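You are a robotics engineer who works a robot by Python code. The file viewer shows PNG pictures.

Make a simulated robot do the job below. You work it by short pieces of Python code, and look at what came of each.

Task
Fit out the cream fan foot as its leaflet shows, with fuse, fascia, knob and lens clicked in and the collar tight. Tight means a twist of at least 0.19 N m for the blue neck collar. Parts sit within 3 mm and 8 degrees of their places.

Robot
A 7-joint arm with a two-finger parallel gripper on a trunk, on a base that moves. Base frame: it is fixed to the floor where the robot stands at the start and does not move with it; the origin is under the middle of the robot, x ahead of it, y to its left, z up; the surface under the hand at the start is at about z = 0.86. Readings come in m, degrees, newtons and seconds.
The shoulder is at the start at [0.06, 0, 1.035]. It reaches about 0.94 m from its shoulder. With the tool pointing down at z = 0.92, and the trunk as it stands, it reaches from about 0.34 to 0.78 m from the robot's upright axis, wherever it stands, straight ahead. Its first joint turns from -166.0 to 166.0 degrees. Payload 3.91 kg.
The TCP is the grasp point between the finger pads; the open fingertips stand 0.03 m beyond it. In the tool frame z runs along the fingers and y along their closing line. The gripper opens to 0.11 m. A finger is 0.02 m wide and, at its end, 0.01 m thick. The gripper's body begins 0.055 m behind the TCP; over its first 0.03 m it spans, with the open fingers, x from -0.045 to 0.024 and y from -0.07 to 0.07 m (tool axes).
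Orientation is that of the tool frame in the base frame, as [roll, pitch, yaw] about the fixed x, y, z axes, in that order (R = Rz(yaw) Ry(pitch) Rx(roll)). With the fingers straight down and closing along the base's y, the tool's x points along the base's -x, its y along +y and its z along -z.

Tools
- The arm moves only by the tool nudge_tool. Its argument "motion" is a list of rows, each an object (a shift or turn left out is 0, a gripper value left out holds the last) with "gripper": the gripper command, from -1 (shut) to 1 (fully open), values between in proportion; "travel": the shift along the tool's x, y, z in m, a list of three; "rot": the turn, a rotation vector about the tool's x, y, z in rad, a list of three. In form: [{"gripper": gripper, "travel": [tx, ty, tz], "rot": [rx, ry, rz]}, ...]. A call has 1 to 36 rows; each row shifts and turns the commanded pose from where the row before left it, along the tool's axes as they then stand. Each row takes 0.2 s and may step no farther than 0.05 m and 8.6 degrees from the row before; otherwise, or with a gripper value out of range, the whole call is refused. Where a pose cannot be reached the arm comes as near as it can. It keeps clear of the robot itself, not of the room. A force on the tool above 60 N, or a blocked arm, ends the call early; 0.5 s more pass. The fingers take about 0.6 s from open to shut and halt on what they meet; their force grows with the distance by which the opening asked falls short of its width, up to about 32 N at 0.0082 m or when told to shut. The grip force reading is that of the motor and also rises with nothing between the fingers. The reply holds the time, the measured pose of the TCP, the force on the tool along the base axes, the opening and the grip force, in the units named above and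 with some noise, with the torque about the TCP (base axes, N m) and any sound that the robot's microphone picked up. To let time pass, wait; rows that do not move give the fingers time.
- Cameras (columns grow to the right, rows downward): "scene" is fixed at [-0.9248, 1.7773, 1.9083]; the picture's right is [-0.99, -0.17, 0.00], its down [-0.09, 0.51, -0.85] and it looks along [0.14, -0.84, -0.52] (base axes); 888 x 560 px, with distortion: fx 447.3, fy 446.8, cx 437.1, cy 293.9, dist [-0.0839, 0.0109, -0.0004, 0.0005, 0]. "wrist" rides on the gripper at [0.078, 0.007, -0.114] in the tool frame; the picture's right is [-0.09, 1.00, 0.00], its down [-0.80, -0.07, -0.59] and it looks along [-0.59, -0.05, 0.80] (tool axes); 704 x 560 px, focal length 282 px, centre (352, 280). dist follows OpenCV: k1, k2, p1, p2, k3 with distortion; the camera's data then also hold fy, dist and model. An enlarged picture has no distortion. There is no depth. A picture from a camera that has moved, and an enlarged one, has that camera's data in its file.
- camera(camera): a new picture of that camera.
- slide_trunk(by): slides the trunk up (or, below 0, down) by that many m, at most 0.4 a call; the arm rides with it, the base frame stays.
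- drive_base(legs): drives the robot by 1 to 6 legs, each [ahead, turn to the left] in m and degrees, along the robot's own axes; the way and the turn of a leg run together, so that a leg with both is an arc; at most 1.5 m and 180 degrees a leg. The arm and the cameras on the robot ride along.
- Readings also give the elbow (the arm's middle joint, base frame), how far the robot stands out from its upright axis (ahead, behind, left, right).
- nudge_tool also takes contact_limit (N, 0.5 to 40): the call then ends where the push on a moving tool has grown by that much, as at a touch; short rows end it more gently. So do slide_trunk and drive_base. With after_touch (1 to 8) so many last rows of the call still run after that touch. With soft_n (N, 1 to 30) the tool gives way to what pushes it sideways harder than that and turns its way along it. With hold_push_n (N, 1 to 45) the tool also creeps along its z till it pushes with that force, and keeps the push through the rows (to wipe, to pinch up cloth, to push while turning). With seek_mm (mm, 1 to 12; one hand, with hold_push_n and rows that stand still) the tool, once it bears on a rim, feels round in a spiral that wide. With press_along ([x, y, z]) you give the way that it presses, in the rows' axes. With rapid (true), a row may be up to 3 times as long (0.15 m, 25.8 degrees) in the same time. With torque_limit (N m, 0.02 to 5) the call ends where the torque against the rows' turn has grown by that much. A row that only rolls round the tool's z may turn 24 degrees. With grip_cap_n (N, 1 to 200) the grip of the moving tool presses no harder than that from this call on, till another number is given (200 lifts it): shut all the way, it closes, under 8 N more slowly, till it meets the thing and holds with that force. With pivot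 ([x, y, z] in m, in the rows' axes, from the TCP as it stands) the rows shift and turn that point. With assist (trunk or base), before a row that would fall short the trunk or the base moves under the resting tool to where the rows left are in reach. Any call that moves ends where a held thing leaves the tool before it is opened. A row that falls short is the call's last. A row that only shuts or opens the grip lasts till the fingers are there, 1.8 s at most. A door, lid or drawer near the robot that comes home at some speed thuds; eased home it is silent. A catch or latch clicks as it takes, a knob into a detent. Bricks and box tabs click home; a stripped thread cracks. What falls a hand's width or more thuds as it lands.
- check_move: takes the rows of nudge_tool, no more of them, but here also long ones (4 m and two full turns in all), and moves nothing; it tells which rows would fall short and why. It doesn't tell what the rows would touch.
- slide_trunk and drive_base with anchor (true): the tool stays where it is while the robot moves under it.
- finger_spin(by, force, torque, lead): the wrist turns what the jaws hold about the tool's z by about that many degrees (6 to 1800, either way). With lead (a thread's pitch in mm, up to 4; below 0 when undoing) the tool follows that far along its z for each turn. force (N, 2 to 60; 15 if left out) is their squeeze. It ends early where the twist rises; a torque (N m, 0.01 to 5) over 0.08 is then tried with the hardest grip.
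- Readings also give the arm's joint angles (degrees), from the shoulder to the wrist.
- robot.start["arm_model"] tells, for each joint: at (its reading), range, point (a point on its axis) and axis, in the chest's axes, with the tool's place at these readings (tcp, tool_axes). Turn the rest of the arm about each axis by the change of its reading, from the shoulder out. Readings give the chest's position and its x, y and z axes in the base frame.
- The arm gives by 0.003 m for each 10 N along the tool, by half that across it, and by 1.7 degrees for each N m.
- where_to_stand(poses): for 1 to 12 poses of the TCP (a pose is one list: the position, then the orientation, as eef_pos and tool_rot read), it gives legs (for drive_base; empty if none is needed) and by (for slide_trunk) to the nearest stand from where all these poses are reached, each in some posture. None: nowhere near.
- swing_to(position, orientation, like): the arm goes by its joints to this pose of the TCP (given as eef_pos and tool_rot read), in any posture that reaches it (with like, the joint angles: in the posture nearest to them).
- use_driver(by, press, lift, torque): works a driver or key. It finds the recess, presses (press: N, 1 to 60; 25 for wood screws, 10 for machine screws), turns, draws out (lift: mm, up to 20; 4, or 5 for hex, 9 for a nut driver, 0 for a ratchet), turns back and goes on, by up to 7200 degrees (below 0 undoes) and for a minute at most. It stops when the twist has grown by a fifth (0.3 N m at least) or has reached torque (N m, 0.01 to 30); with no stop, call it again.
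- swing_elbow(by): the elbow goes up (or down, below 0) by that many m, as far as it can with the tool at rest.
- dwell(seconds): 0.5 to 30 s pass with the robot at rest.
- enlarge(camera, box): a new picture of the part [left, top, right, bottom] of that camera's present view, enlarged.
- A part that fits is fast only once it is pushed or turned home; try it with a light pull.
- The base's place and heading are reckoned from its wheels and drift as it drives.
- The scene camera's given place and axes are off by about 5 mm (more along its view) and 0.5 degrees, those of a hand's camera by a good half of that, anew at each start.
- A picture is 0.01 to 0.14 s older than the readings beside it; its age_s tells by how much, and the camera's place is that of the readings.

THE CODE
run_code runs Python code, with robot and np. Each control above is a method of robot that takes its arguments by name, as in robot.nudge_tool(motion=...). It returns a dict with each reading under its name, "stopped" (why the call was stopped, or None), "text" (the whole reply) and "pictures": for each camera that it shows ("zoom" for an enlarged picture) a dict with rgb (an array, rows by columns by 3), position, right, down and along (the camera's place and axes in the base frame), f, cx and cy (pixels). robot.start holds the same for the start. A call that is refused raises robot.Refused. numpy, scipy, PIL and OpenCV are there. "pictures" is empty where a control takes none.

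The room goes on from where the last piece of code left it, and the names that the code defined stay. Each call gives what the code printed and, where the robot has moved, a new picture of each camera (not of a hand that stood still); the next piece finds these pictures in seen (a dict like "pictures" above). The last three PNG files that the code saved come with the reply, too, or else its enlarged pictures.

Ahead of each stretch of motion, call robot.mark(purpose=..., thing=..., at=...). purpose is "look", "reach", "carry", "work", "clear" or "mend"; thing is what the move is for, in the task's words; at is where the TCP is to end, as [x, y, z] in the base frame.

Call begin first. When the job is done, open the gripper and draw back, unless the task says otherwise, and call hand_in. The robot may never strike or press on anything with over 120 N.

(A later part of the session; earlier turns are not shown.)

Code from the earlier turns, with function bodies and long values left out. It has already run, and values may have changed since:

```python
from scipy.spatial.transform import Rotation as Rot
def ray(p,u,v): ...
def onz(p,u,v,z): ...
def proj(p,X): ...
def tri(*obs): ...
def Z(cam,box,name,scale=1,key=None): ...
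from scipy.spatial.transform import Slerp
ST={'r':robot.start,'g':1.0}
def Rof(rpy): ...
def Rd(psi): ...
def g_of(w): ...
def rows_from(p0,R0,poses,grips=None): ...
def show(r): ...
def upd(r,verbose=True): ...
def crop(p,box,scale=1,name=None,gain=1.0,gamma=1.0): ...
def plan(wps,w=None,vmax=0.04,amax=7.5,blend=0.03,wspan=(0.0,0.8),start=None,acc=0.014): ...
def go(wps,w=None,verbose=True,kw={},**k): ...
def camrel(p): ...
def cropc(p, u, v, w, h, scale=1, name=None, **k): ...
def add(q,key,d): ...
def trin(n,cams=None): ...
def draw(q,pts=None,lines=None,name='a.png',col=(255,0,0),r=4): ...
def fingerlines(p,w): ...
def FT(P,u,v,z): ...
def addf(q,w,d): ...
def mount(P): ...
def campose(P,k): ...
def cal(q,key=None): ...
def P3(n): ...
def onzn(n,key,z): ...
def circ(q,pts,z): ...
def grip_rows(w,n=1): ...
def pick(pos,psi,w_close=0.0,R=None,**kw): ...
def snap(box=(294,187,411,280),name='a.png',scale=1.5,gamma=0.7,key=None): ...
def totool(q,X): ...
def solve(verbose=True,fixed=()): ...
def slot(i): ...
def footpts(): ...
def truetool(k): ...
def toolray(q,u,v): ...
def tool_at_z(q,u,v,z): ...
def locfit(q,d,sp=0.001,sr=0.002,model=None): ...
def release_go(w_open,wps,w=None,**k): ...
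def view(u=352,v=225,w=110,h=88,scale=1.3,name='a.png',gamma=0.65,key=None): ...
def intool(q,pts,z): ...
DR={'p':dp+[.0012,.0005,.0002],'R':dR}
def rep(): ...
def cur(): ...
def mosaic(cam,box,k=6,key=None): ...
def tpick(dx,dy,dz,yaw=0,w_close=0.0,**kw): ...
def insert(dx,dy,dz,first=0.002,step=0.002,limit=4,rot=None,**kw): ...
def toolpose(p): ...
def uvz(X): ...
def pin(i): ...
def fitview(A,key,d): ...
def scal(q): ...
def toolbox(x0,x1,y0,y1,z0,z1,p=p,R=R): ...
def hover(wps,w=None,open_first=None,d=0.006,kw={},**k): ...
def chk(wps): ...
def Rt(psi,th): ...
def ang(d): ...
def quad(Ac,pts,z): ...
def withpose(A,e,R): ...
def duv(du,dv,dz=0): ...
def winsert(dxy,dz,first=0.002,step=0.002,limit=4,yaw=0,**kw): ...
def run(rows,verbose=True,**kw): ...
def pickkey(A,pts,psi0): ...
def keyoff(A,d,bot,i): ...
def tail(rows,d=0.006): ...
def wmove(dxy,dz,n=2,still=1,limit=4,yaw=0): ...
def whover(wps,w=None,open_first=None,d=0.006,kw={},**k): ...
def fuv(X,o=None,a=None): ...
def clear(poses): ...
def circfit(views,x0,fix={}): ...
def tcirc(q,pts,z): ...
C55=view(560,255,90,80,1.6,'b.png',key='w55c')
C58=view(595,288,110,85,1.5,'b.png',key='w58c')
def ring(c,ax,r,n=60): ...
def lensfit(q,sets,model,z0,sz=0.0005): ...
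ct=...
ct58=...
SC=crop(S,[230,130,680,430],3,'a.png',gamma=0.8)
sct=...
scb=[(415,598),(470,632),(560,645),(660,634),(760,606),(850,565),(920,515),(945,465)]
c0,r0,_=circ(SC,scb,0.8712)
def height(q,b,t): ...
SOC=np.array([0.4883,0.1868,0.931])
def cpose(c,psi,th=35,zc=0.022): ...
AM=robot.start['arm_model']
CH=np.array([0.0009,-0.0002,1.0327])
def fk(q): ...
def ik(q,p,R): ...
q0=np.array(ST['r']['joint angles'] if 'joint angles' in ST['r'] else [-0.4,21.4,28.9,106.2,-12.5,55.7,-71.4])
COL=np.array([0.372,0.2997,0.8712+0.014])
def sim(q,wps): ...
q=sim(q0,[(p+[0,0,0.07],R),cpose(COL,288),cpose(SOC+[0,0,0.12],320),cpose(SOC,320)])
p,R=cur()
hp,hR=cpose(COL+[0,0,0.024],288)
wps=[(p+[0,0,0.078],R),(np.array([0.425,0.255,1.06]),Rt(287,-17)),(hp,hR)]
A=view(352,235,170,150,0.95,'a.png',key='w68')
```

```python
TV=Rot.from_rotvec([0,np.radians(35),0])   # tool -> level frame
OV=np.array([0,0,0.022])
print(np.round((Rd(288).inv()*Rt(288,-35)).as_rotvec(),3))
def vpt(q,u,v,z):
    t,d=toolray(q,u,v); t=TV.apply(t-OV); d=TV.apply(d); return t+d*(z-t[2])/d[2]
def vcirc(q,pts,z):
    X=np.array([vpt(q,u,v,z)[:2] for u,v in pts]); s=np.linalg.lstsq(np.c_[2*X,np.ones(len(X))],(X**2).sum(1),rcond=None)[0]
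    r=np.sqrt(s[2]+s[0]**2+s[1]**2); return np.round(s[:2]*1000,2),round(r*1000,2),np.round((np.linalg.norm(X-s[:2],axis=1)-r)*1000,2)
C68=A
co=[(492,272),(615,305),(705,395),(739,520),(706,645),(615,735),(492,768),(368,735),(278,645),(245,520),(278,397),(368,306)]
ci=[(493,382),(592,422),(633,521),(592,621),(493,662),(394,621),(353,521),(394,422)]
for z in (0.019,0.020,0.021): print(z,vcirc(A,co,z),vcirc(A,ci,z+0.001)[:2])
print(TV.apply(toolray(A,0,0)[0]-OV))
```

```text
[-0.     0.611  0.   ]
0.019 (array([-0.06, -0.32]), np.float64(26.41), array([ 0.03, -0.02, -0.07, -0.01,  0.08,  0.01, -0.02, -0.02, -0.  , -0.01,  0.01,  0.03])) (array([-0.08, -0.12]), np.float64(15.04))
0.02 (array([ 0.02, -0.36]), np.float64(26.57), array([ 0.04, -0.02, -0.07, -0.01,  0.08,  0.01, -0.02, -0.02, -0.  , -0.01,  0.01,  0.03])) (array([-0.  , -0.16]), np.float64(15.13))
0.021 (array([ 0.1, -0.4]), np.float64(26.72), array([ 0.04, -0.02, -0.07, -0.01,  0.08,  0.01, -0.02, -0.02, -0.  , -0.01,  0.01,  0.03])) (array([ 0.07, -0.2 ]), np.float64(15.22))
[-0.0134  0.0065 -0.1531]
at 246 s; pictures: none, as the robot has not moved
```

```python
p,R=cur(); RV=R*TV.inv()
q=p+RV.apply([0.00005,-0.0003,0.0235])
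robot.mark(purpose='reach',thing='collar',at=[float(x) for x in q])
r=pick(q,None,0.0,R=R)
A=view(352,245,170,150,0.95,'a.png',key='w69')
S=scal(Z('scene',[185,265,225,305],'c.png',1.3))
```

```text
clock: 248.1 | eef_pos: [0.3668, 0.312, 0.9031] | tool_rot: [179.7, -35.0, -71.8] | ft_force: [-0.3, 0.2, 0.5] | mean force: [-0.22, -0.32, 0.19] | torque: [-0.03, 0.01, -0.02] | gripper_width: 0.0519 | finger_force: 31.9 | joint angles: [-37.9, 38.6, 25.8, 105.0, -41.8, 73.7, -21.2] | joints allow a turn about the tool's z of: [290.0, -170.0]
  est-DR mm [-0.5  0.7  0.8] deg [-0.06  0.14  0.  ] DR [0.3684 0.3117 0.9037]
  at [0.3684 0.3117 0.9037] [180. -35. -72.]
at 248 s; pictures: scene, wrist, a.png, c.png
```

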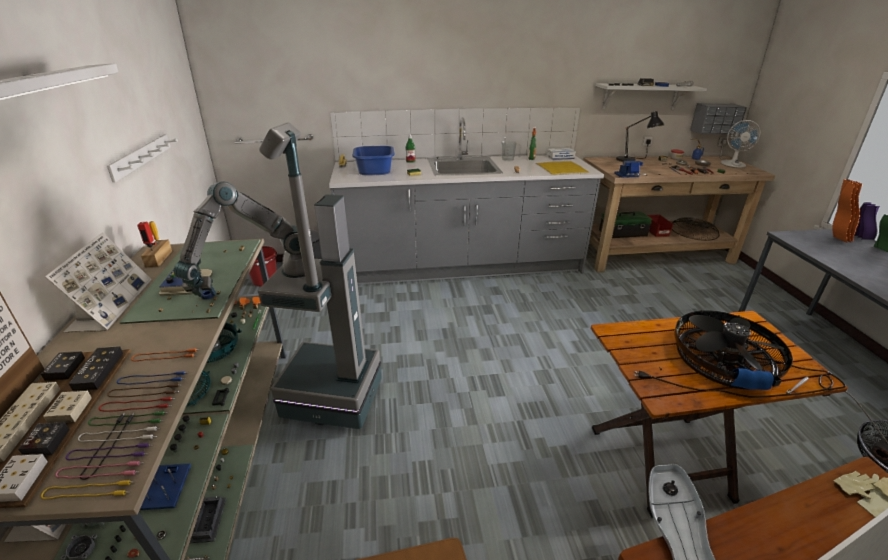

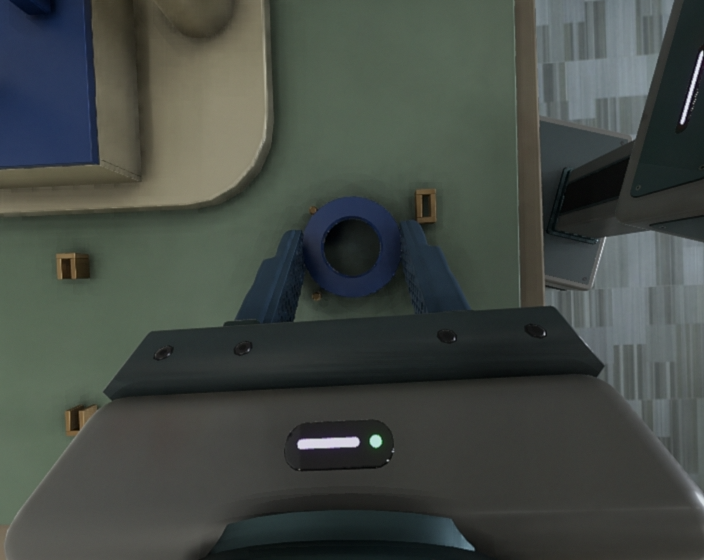

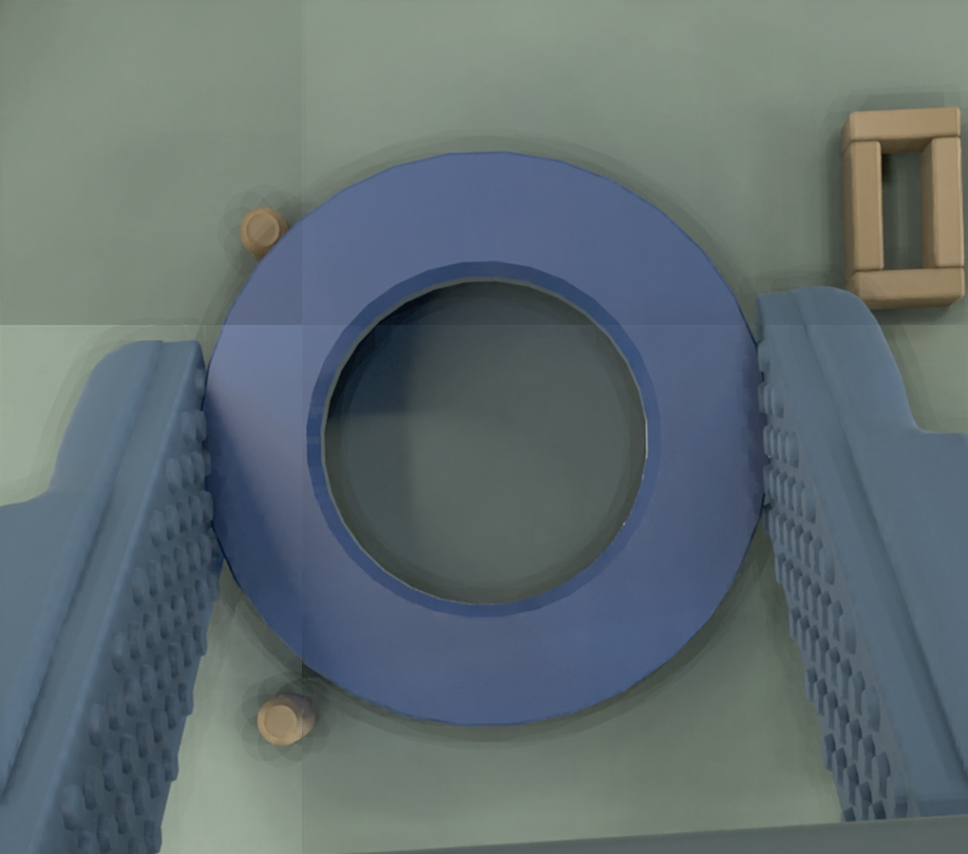

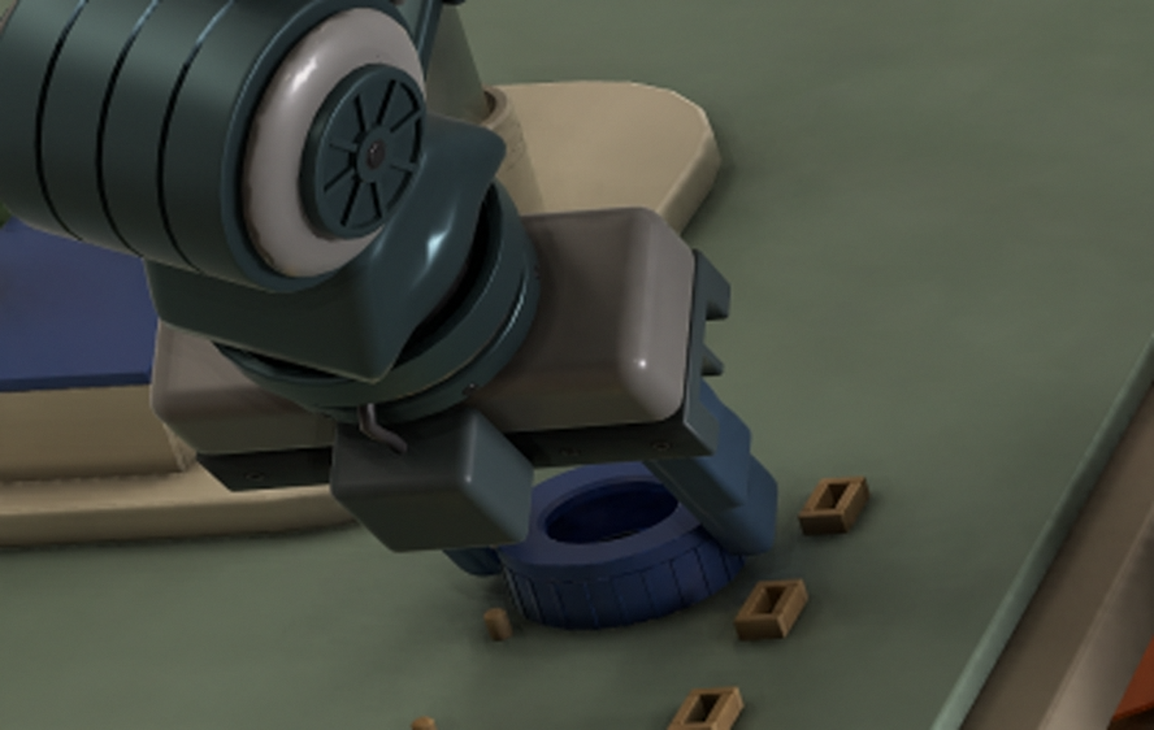

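```python
C69=A
p,R=cur(); c=p+R.apply(OV)
SXY=np.array([0.4882,0.1865])
wps=[cpose(c+[0,0,0.04],290),cpose([0.405,0.268,1.045],312),cpose([0.455,0.219,1.062],328),cpose([*SXY,1.047],335)]
chk(wps)
robot.mark(purpose='carry',thing='collar',at=[float(x) for x in wps[-1][0]])
r=whover(wps,d=0.005,blend=0.025)
A=view(352,245,130,120,1.2,'a.png',key='w70')
S=scal(Z('scene',[170,235,210,275],'c.png',1.3))
```

```text
every row is in reach
clock: 251.2 | eef_pos: [0.4767, 0.1926, 1.063] | tool_rot: [180.0, -35.0, -25.2] | ft_force: [-0.2, -0.7, -1.0] | torque: [0.03, 0.02, 0.03] | gripper_width: 0.0519 | finger_force: 32.0 | joint angles: [-13.3, 8.3, 27.0, 118.3, -49.3, 49.3, -83.6] | joints allow a turn about the tool's z of: [260.0, -90.0]
  est-DR mm [-0.4  1.3 -0.8] deg [-0.01 -0.1  -0.21] DR [0.4768 0.1918 1.065 ]
at 251 s; pictures: scene, wrist, a.png, c.png
```

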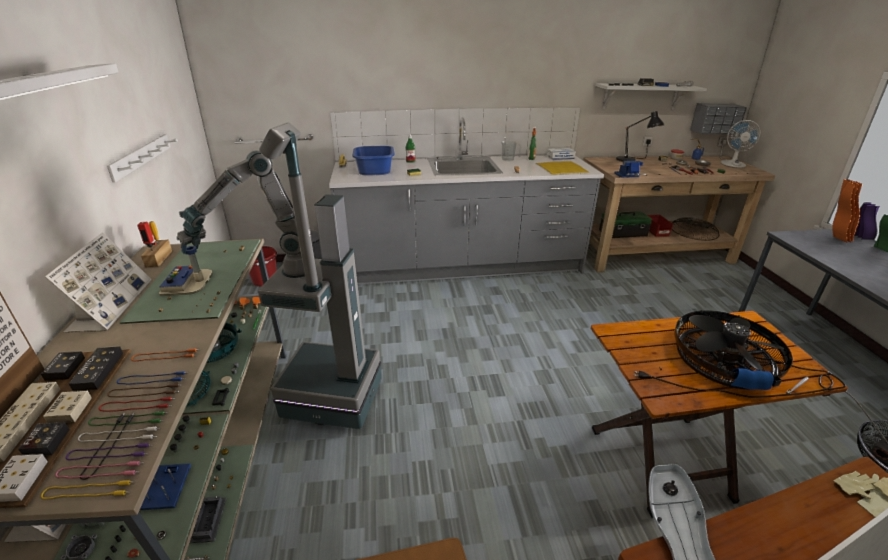

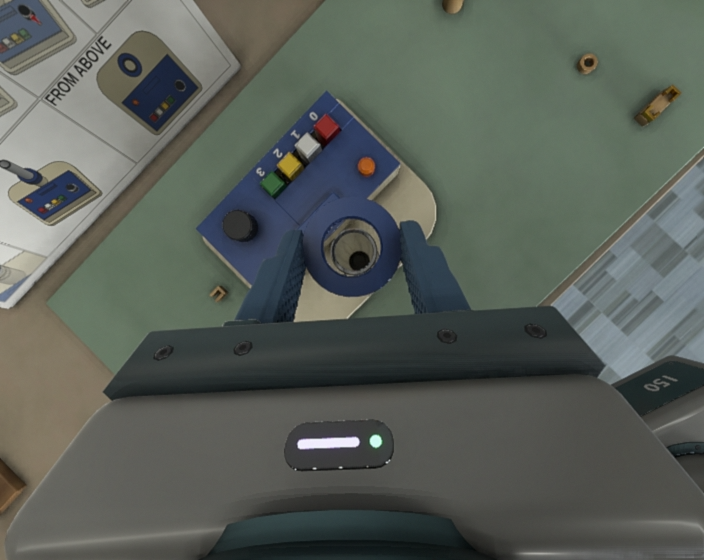

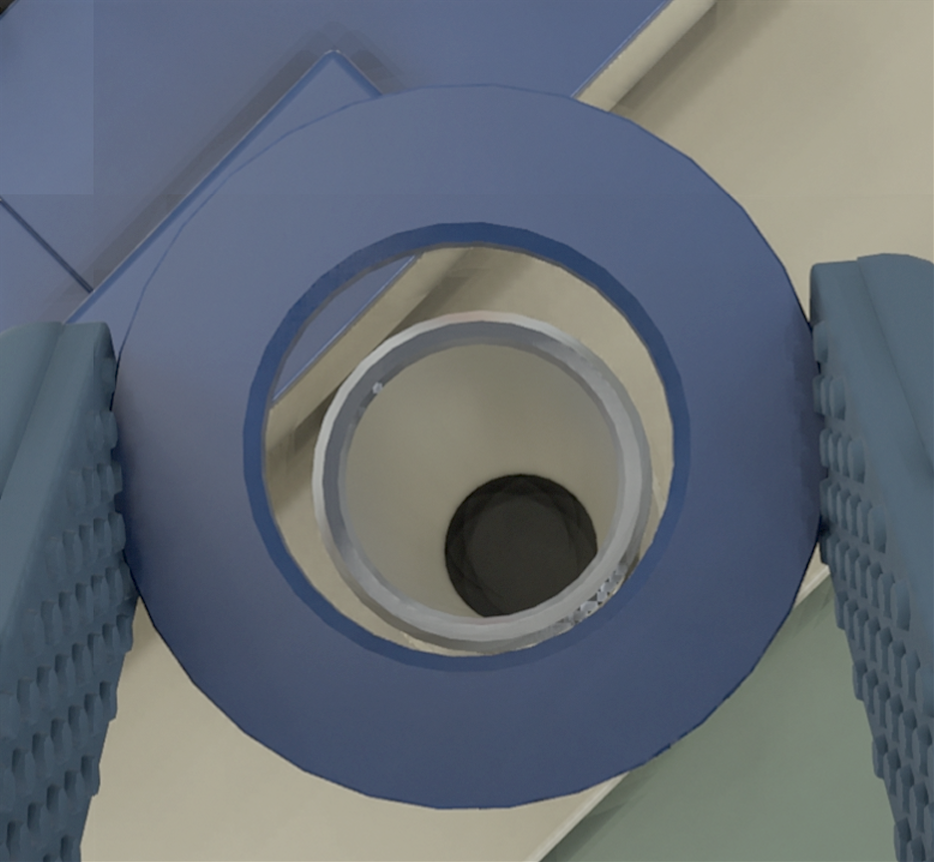

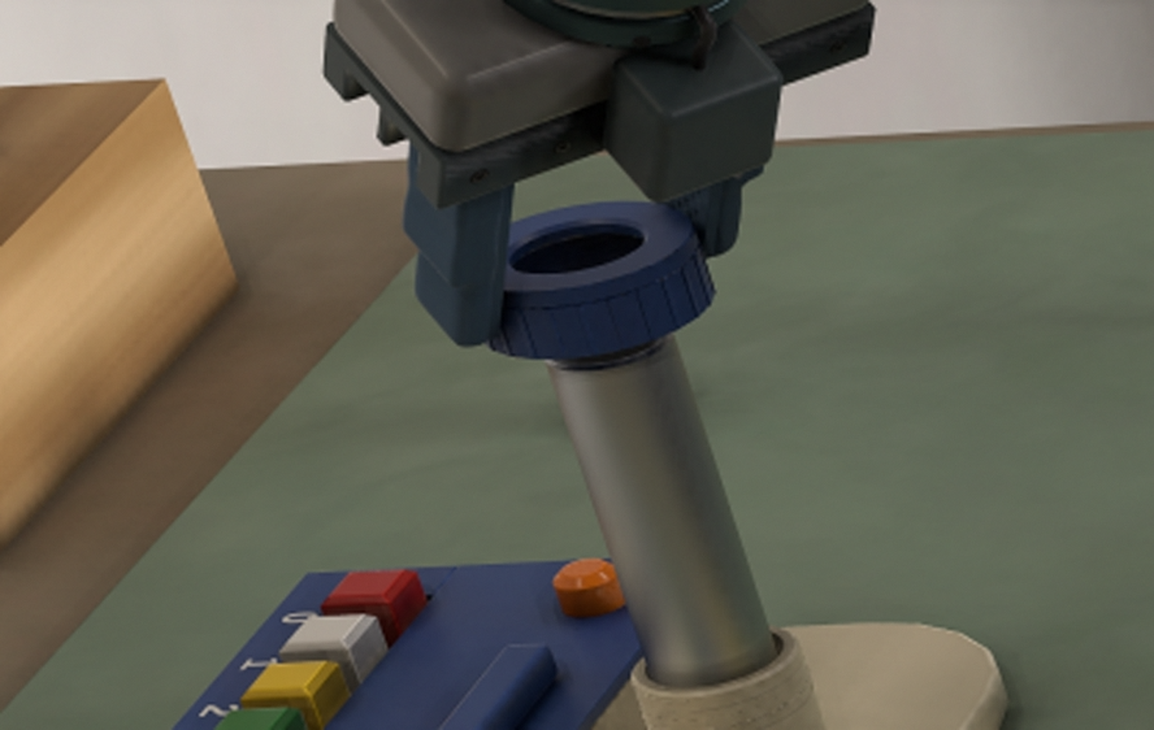

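```python
C70=A
ci=[(467,245),(612,305),(674,450),(613,596),(468,657),(323,596),(262,450),(322,305)]
cch=[(467,222),(625,288),(691,447),(626,606),(468,671),(309,606),(243,447),(309,288)]
print('collar hole',vcirc(A,ci,-0.002),vcirc(A,cch,-0.0035))
tt=[(482,312),(602,361),(652,481),(601,601),(482,650),(362,600),(313,481),(362,361)]
print('tube top',vcirc(A,tt,0.0245))
tf=[(522,474),(576,497),(597,545),(480,612),(445,550),(468,496)]
print('tube floor',vcirc(A,tf,0.163))
```

```text
collar hole (array([0.36, 0.04]), np.float64(15.25), array([-0.03, -0.08,  0.07,  0.01,  0.01, -0.08,  0.03,  0.06])) (array([0.51, 0.07]), np.float64(16.47), array([ 0.01, -0.06,  0.  ,  0.08, -0.04, -0.03,  0.02,  0.03]))
tube top (array([0.09, 0.01]), np.float64(14.76), array([-0.07, -0.02,  0.06,  0.  , -0.03, -0.02,  0.02,  0.06]))
tube floor (array([-0.41,  0.29]), np.float64(11.72), array([-0.06,  0.  ,  0.05, -0.09,  0.12, -0.03]))
at 251 s; pictures: none, as the robot has not moved
```

```python
p,R=cur(); RV=R*TV.inv()
poses=[]
for dz in list(np.arange(0.008,0.1,0.008))+[0.100,0.103,0.106,0.109,0.112,0.115]:
    f=dz/0.11; poses.append((p+RV.apply([-0.0003-0.0003*f,0.00015*f,dz]),R))
robot.mark(purpose='carry',thing='collar',at=[float(x) for x in poses[-3][0]])
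pz=p.copy()
r=robot.nudge_tool(motion=rows_from(p,R,poses),contact_limit=4); upd(r,True)
def vest(r):
    e,_=rep(); return (e+np.array(r['eef_pos'])+[.0008,-.0008,.0003])/2+[-.0008,.0013,.0007]
est=vest(r); dz=p[2]-est[2]; f=dz/0.11
DR['p']=p+RV.apply([-0.0003-0.0003*f,0.00015*f,dz]); print('down',dz,'est-DR',(est-DR['p'])*1000,'crossing',DR['p']+R.apply(OV))
A=view(352,245,200,170,0.85,'a.png',key='w71')
S=scal(Z('scene',[180,255,210,285],'c.png',1.3))
```

```text
clock: 256.5 | eef_pos: [0.4741, 0.1927, 0.9597] | tool_rot: [179.9, -35.2, -25.0] | ft_force: [0.5, -0.1, 0.8] | torque: [-0.03, -0.02, 0.04] | gripper_width: 0.0519 | finger_force: 32.3 | joint angles: [-18.2, 19.1, 22.9, 125.3, -67.8, 42.3, -61.1] | joints allow a turn about the tool's z of: [240.0, -110.0] | stopped in row 17: the force on the tool changed by as much as was asked; the commanded pose now lies on the row's line, as far along as the tool got
down 0.10481123325885289 est-DR [-1.4607  1.498   0.    ] crossing [0.4876 0.1866 0.9422]
at 257 s; pictures: scene, wrist, a.png, c.png
```

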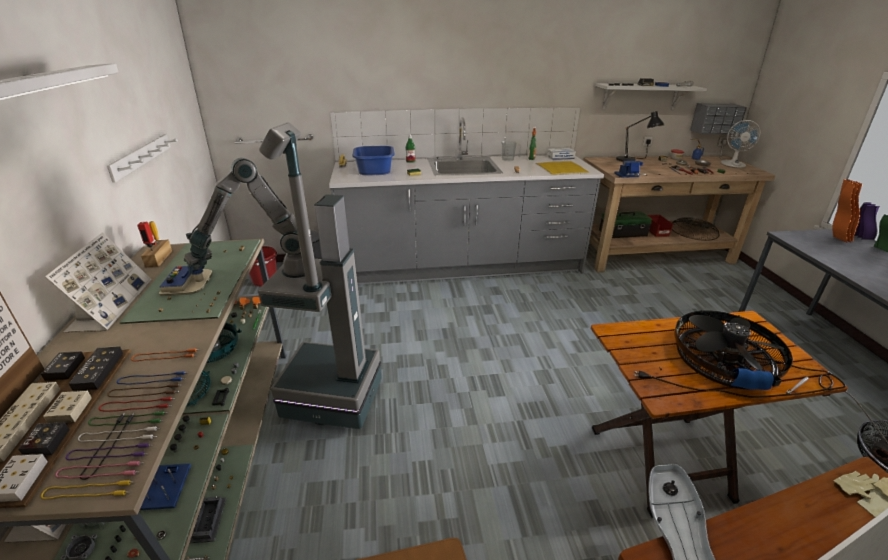

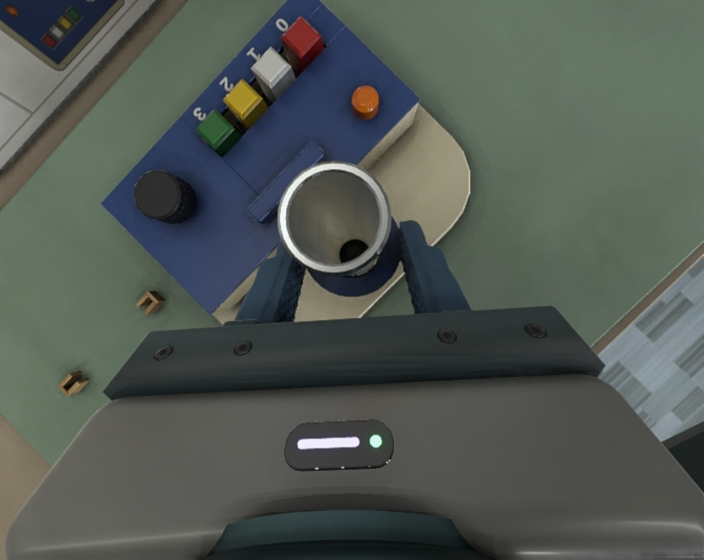

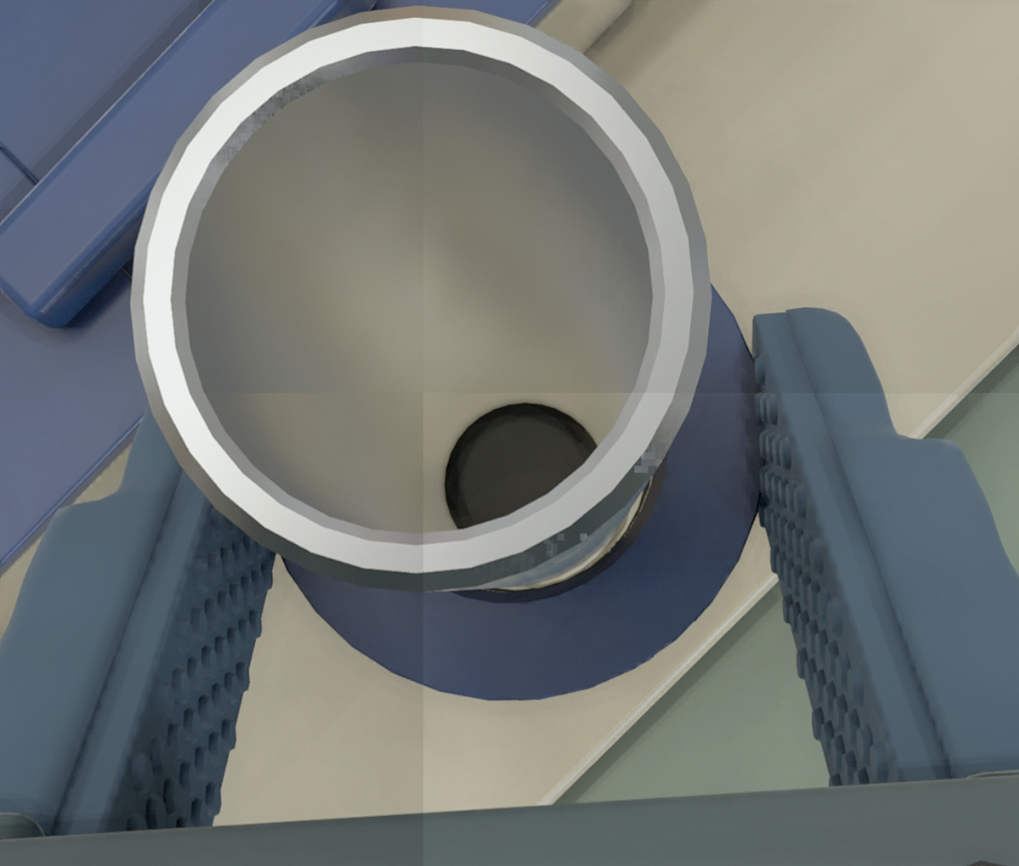

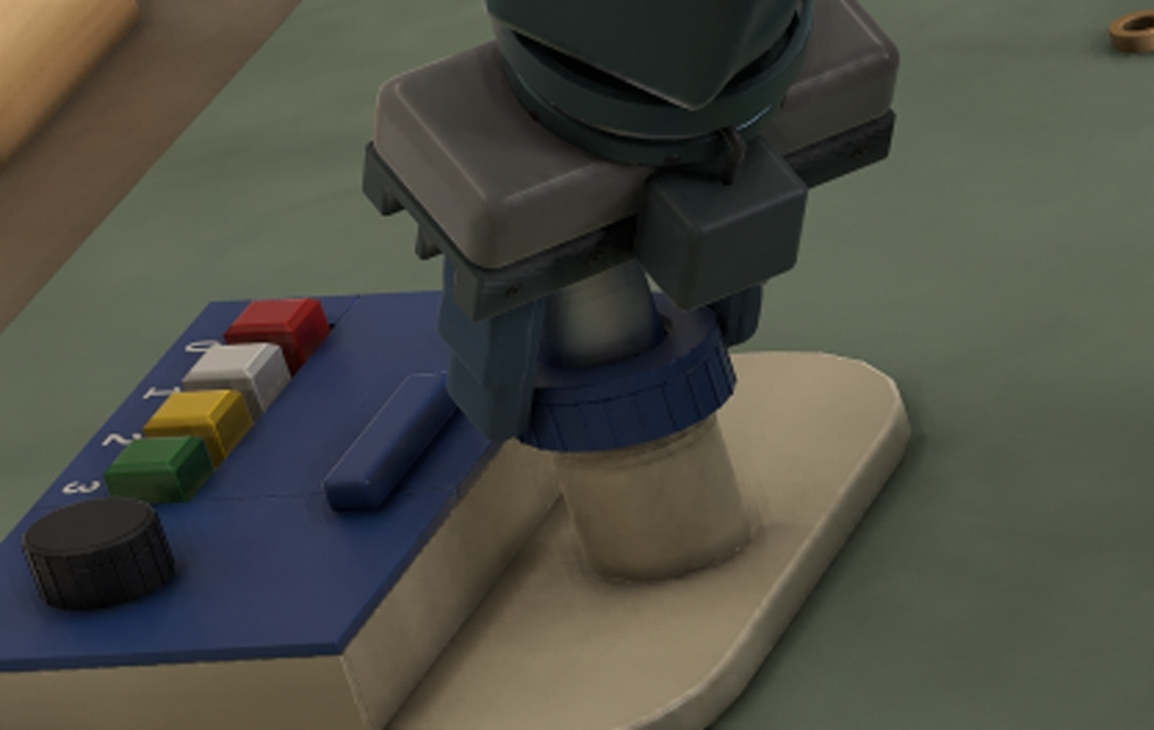

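```python
p,R=cur(); RV=R*TV.inv()
AX=p+R.apply(OV)+RV.apply([0.0004,0.00005,0]); print('axis',AX)
DOWN=[float(x) for x in TV.inv().apply([0,0,1])]
def steps(total,amax=8.3,acc=3.0):
    N=1
    while True:
        v=np.minimum(amax,acc*np.minimum(np.arange(1,N+1),np.arange(N,0,-1)))
        if v.sum()>=abs(total): return np.cumsum(v)/v.sum()*total
        N+=1
def arcposes(p,R,angs,lead=0.0,shift=np.zeros(3)):
    out=[]
    for a in angs:
        Q=Rot.from_rotvec([0,0,-np.radians(a)])   # clockwise from above for a>0
        out.append((AX+Q.apply(p-AX)+[0,0,-lead*a/360]+np.array(shift)*a/angs[-1],Q*R))
    return out
def axial(r):
    p,R=cur(); F=np.array(r.get('mean force',r['ft_force'])); T=np.array(r['torque']); d=p-AX
    return T[2]+d[0]*F[1]-d[1]*F[0]
def psi_of(R):
    x=(R*TV.inv()).apply([1,0,0]); return np.degrees(np.arctan2(x[1],x[0]))%360
def turn(angs,still=2,lead=0.0,shift=np.zeros(3),**kw):
    p,R=cur(); poses=arcposes(p,R,angs,lead,shift); poses+=[poses[-1]]*still
    r=robot.nudge_tool(motion=rows_from(p,R,poses),**kw); upd(r,True)
    est=vest(r); _,Rm=rep()
    if 'stopped in row' in r['text'] or r['stopped']:
        a=(psi_of(R)-psi_of(Rm)+20)%360-20; DR['p'],DR['R']=arcposes(p,R,[a],lead,np.array(shift)*a/angs[-1])[0]; print('  stopped after',a)
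    else: DR['p'],DR['R']=poses[-1]
    if 'hold_push_n' in kw: DR['p'][2]=est[2]-kw['hold_push_n']*0.0003
    p,R=cur(); print('  psi',round(psi_of(R),1),'meas',round(psi_of(Rm),1),'est-DR',np.round((est-p)*1000,1),'crossing z',round(est[2]-0.018,4),'axial torque',round(axial(r),3))
    return r
robot.mark(purpose='work',thing='collar',at=[float(x) for x in arcposes(p,R,[90])[0][0]])
r=turn(steps(90),hold_push_n=4,press_along=DOWN,torque_limit=0.2)
print(r['text'])
S=scal(Z('scene',[180,255,210,285],'c.png',1.3))
```

```text
axis [0.488  0.1864 0.9422]
clock: 259.7 | eef_pos: [0.4923, 0.1993, 0.9584] | tool_rot: [179.9, -35.0, -114.8] | ft_force: [2.4, 1.1, 3.2] | mean force: [1.67, 2.19, 3.22] | torque: [0.02, -0.03, 0.04] | gripper_width: 0.0519 | finger_force: 31.9 | joint angles: [-22.9, 39.6, 13.8, 88.0, -24.7, 86.4, -20.0] | joints allow a turn about the tool's z of: [260.0, -180.0]
  psi 245.0 meas 245.0 est-DR [-1.4  1.6  1.2] crossing z 0.9419 axial torque 0.032
clock: 259.7
eef_pos: [0.4923, 0.1993, 0.9584]
tool_rot: [179.9, -35.0, -114.8]
ft_force: [2.4, 1.1, 3.2]
mean force: [1.67, 2.19, 3.22]
torque: [0.02, -0.03, 0.04]
gripper_width: 0.0519
finger_force: 31.9
joint angles: [-22.9, 39.6, 13.8, 88.0, -24.7, 86.4, -20.0]
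elbow: [0.3048, 0.1131, 1.3031]
joints allow a turn about the tool's z of: [260.0, -180.0]
trunk travel left (down, up): [-0.479, 0.131]
robot x, y, heading: [0.0013, 0.0008, -0.2]
stands out: [0.605, 0.25, 0.372, 0.258]
chest position: [0.0004, -0.0005, 1.0329]
chest axes: [[1.0, 0.0002, 0.0], [-0.0002, 1.0, -0.0003], [0.0, 0.0003, 1.0]]
at 260 s; pictures: scene, wrist, c.png
```

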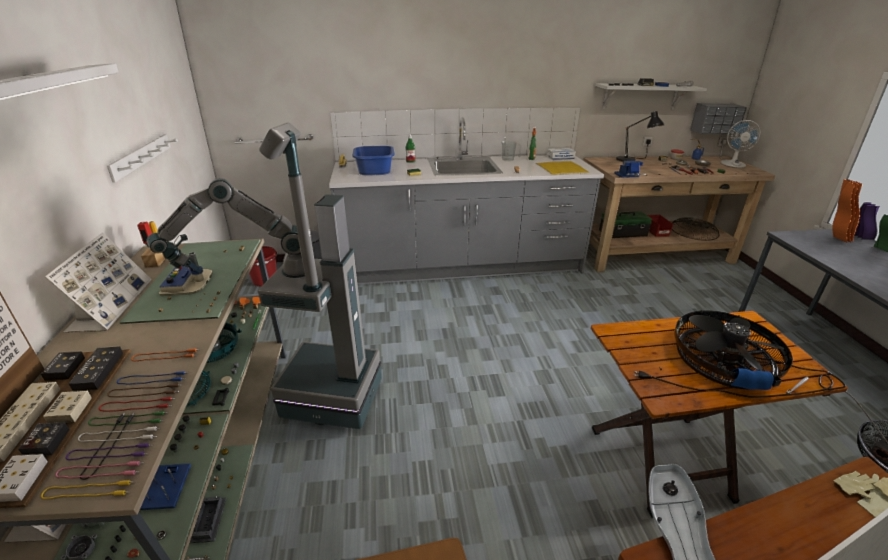

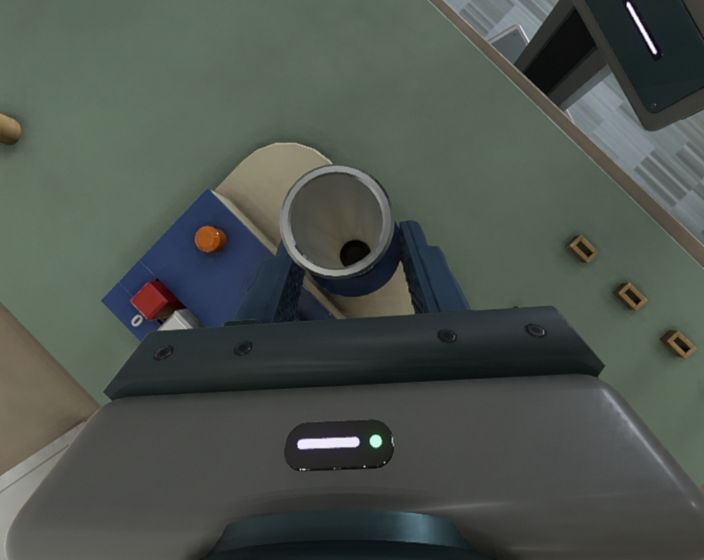

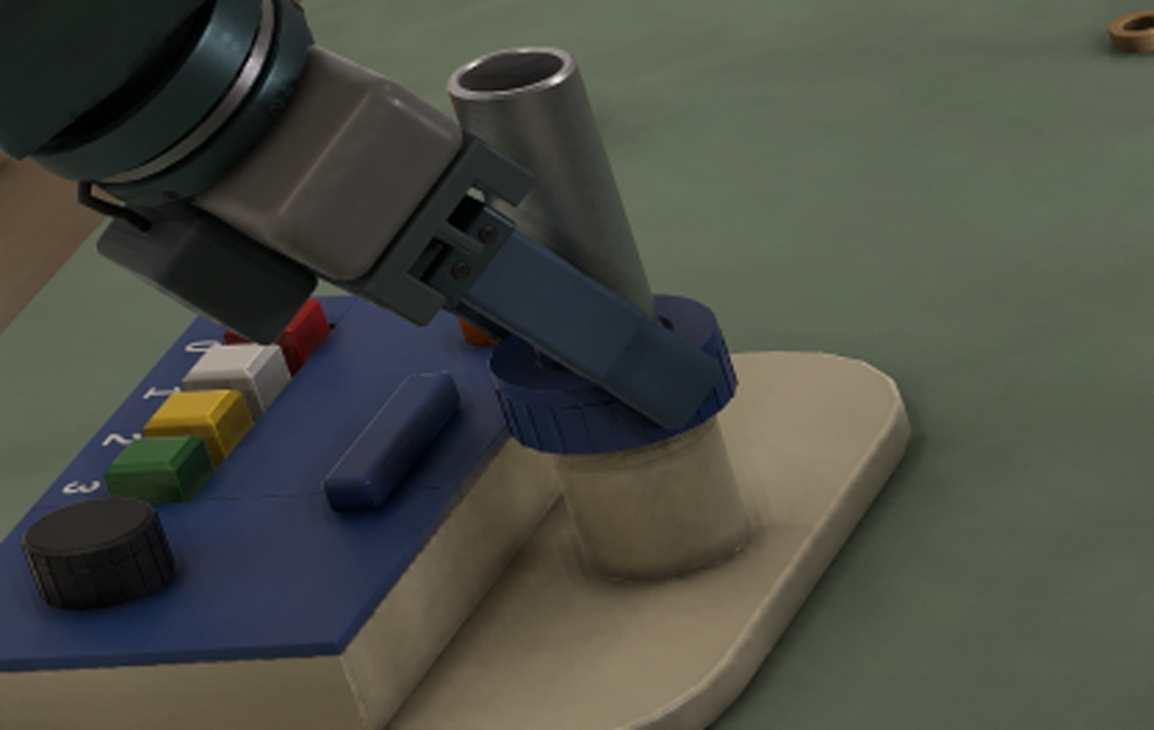

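```python
S72=S
p,R=cur()
robot.mark(purpose='work',thing='collar',at=[float(x) for x in arcposes(p,R,[180])[0][0]])
r=turn(steps(180),hold_push_n=4,press_along=DOWN,torque_limit=0.2,shift=np.array([0.0002,0.0003,0]))
S=scal(Z('scene',[180,255,210,285],'c.png',1.3))
```

```text
clock: 265.2 | eef_pos: [0.4808, 0.1745, 0.957] | tool_rot: [179.9, -35.4, 64.8] | ft_force: [-0.2, 0.8, 4.8] | mean force: [-0.67, 0.67, 3.44] | torque: [0.0, -0.32, 0.03] | gripper_width: 0.0519 | finger_force: 32.1 | joint angles: [-11.1, 16.5, -0.9, 128.2, 67.4, 31.0, 67.0] | joints allow a turn about the tool's z of: [110.0, -360.0]
  psi 65.0 meas 64.9 est-DR [-2.1  0.2  1.2] crossing z 0.94 axial torque 0.019
at 265 s; pictures: scene, wrist, c.png
```

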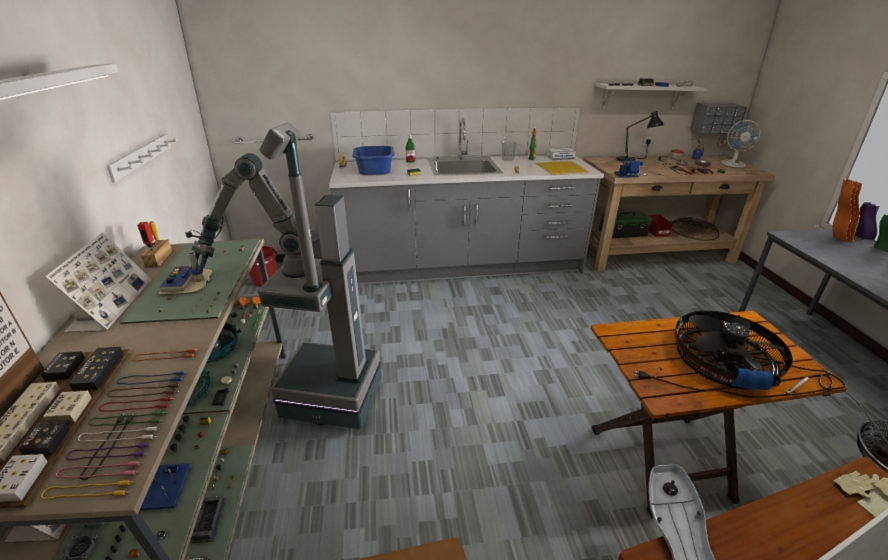

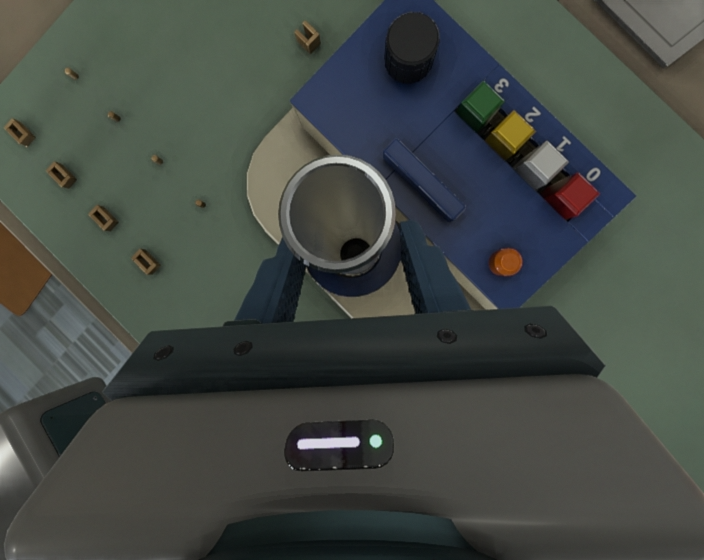

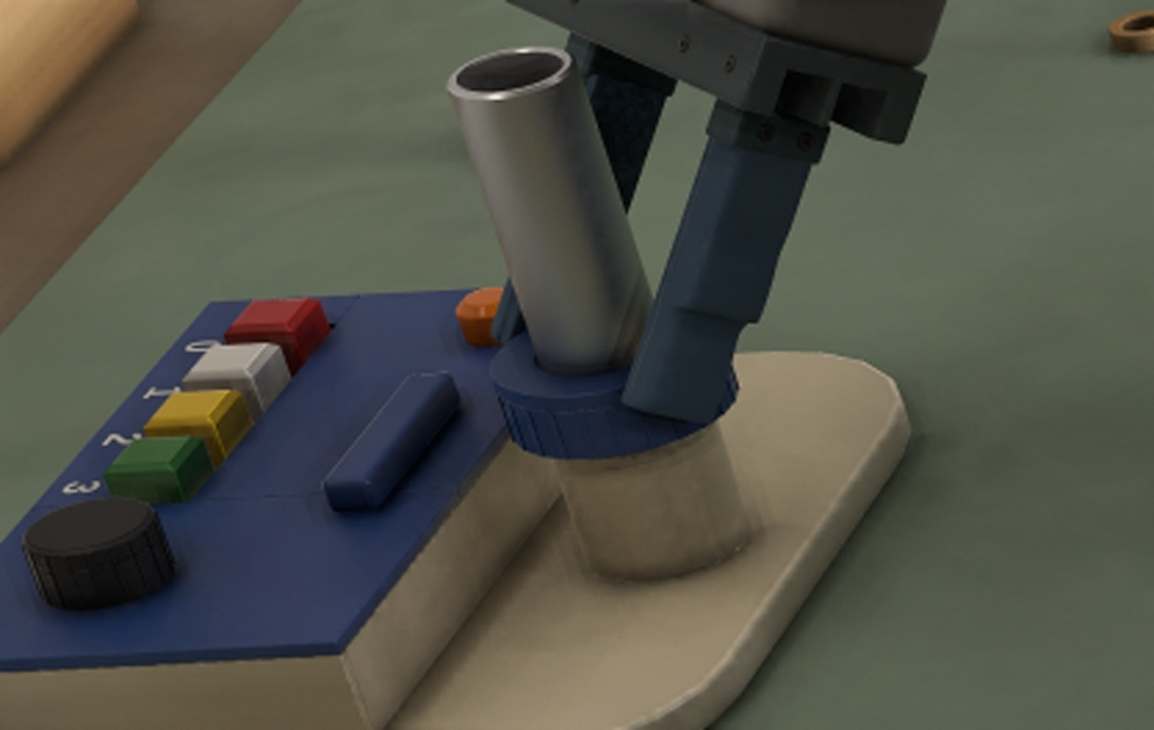

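```python
def regrip(back=270,dz=0.0012):
    p,R=cur(); RV=R*TV.inv()
    ax=p+R.apply(OV)+RV.apply([0.0004,0.00005,0]); sh=np.r_[(AX-ax)[:2],0]
    p1=p+[0,0,dz]; angs=steps(-back,amax=8.5,acc=4.3)
    poses=[(p1,R)]
    for a in angs:
        Q=Rot.from_rotvec([0,0,-np.radians(a)]); poses.append((ax+Q.apply(p1-ax)+sh*a/angs[-1],Q*R))
    rows=rows_from(p,R,poses); rows[0]['gripper']=g_of(0.064)
    return rows,poses
rows,poses=regrip(); print(len(rows))
robot.mark(purpose='work',thing='collar',at=[float(x) for x in poses[-1][0]])
p,R=cur()
rows=[{'gripper':g_of(0.064)}]+rows
r=run(rows+[{}] if len(rows)<36 else rows)
A=view(352,245,200,170,0.85,'a.png',key='w73')
S=scal(Z('scene',[180,255,210,285],'c.png',1.3))
```

```text
34
clock: 273.1 | eef_pos: [0.4772, 0.1919, 0.9548] | tool_rot: [-179.9, -34.8, -24.7] | ft_force: [0.8, 0.3, 0.3] | torque: [-0.02, 0.01, 0.01] | gripper_width: 0.0638 | finger_force: 0.1 | joint angles: [-18.4, 19.4, 22.3, 125.5, -68.2, 41.3, -61.1] | joints allow a turn about the tool's z of: [240.0, -110.0]
  est-DR mm [ 1.2  0.5 -1.8] deg [0.23 0.19 0.22] DR [0.4762 0.192  0.958 ]
at 273 s; pictures: scene, wrist, a.png, c.png
```

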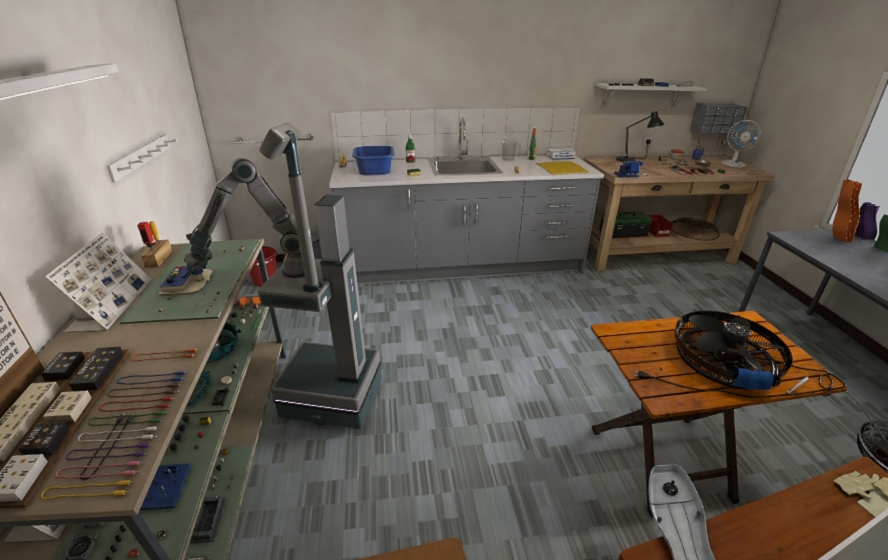

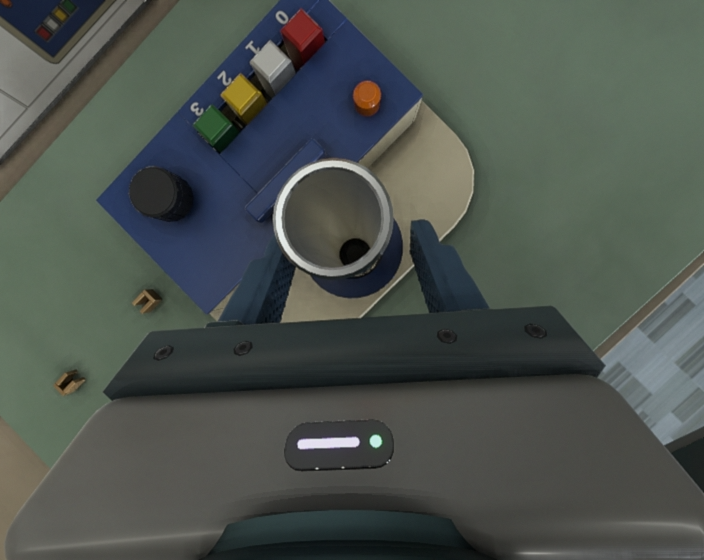

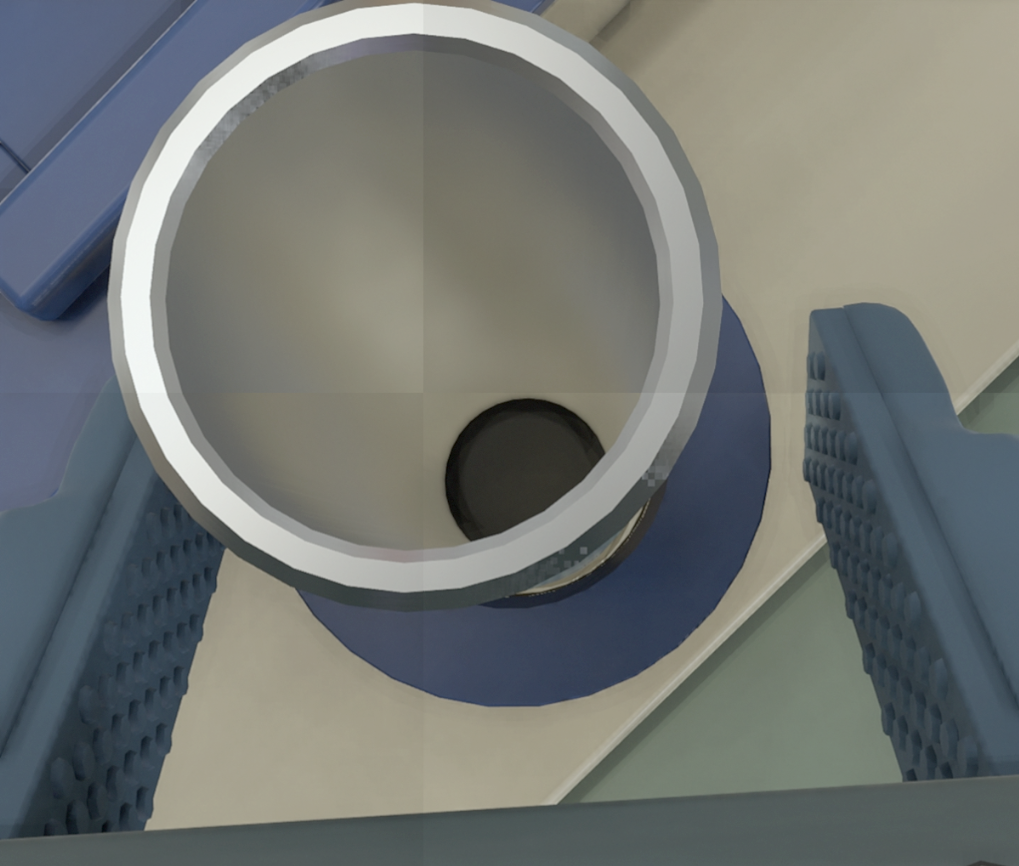

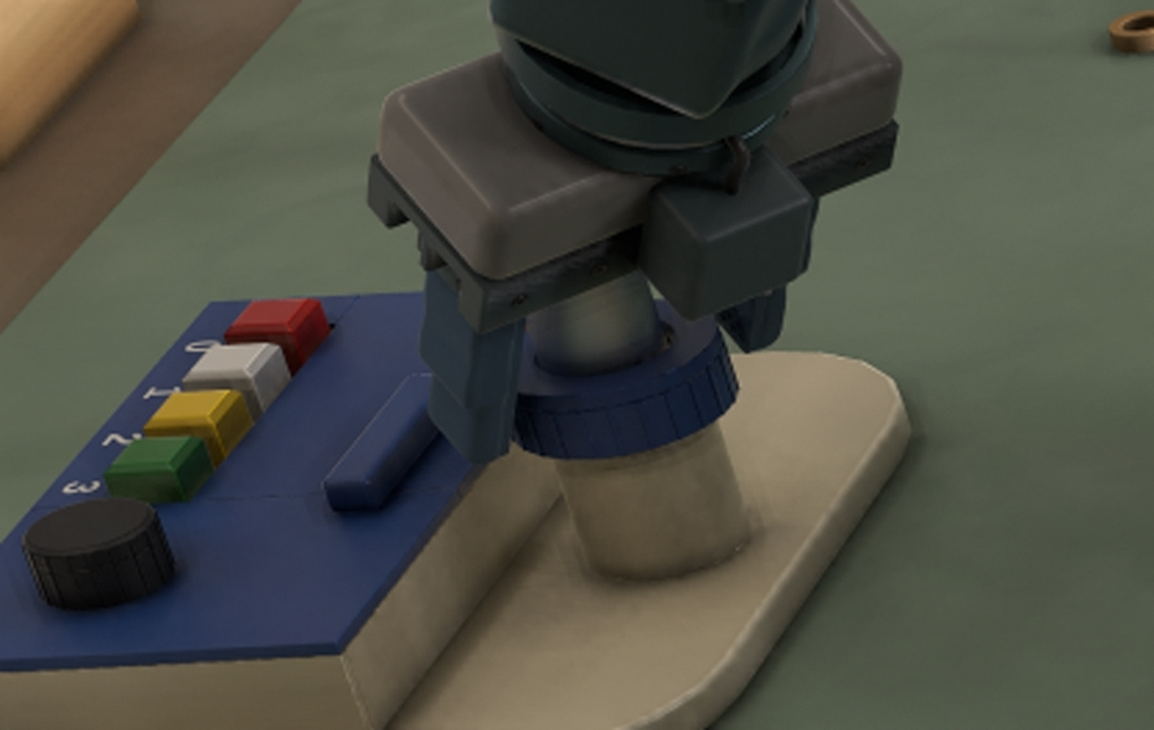

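```python
p,R=cur()
robot.mark(purpose='work',thing='collar',at=[float(x) for x in arcposes(p,R,[270],0.003)[0][0]])
r=run([{'gripper':-1.0}],grip_cap_n=9)
r=turn(steps(270,amax=8.5,acc=4.3),still=2,lead=0.003,torque_limit=0.12,shift=np.array([0.0002,0.0003,0]))
S=scal(Z('scene',[180,255,210,285],'c.png',1.3))
```

```text
clock: 274.3 | eef_pos: [0.4774, 0.1916, 0.955] | tool_rot: [179.9, -34.8, -24.6] | ft_force: [-1.1, -1.3, 0.7] | mean force: [-0.31, -0.01, 0.05] | torque: [0.01, 0.04, 0.01] | gripper_width: 0.0522 | finger_force: 5.8 | joint angles: [-18.4, 19.4, 22.3, 125.5, -68.0, 41.4, -61.3] | joints allow a turn about the tool's z of: [240.0, -110.0]
  est-DR mm [ 1.4  0.1 -1.6] deg [0.14 0.25 0.2 ] DR [0.4762 0.192  0.958 ]
clock: 281.8 | eef_pos: [0.4815, 0.1747, 0.9542] | tool_rot: [-179.9, -34.6, 65.1] | ft_force: [-0.9, 0.4, 0.3] | mean force: [-1.27, -0.27, -0.23] | torque: [-0.05, -0.01, -0.01] | gripper_width: 0.052 | finger_force: 5.2 | joint angles: [-11.8, 16.8, -1.4, 127.9, 66.5, 31.0, 67.7] | joints allow a turn about the tool's z of: [110.0, -360.0]
  psi 65.0 meas 65.2 est-DR [-1.3  1.7 -1.1] crossing z 0.9367 axial torque -0.023
at 282 s; pictures: scene, wrist, c.png
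```

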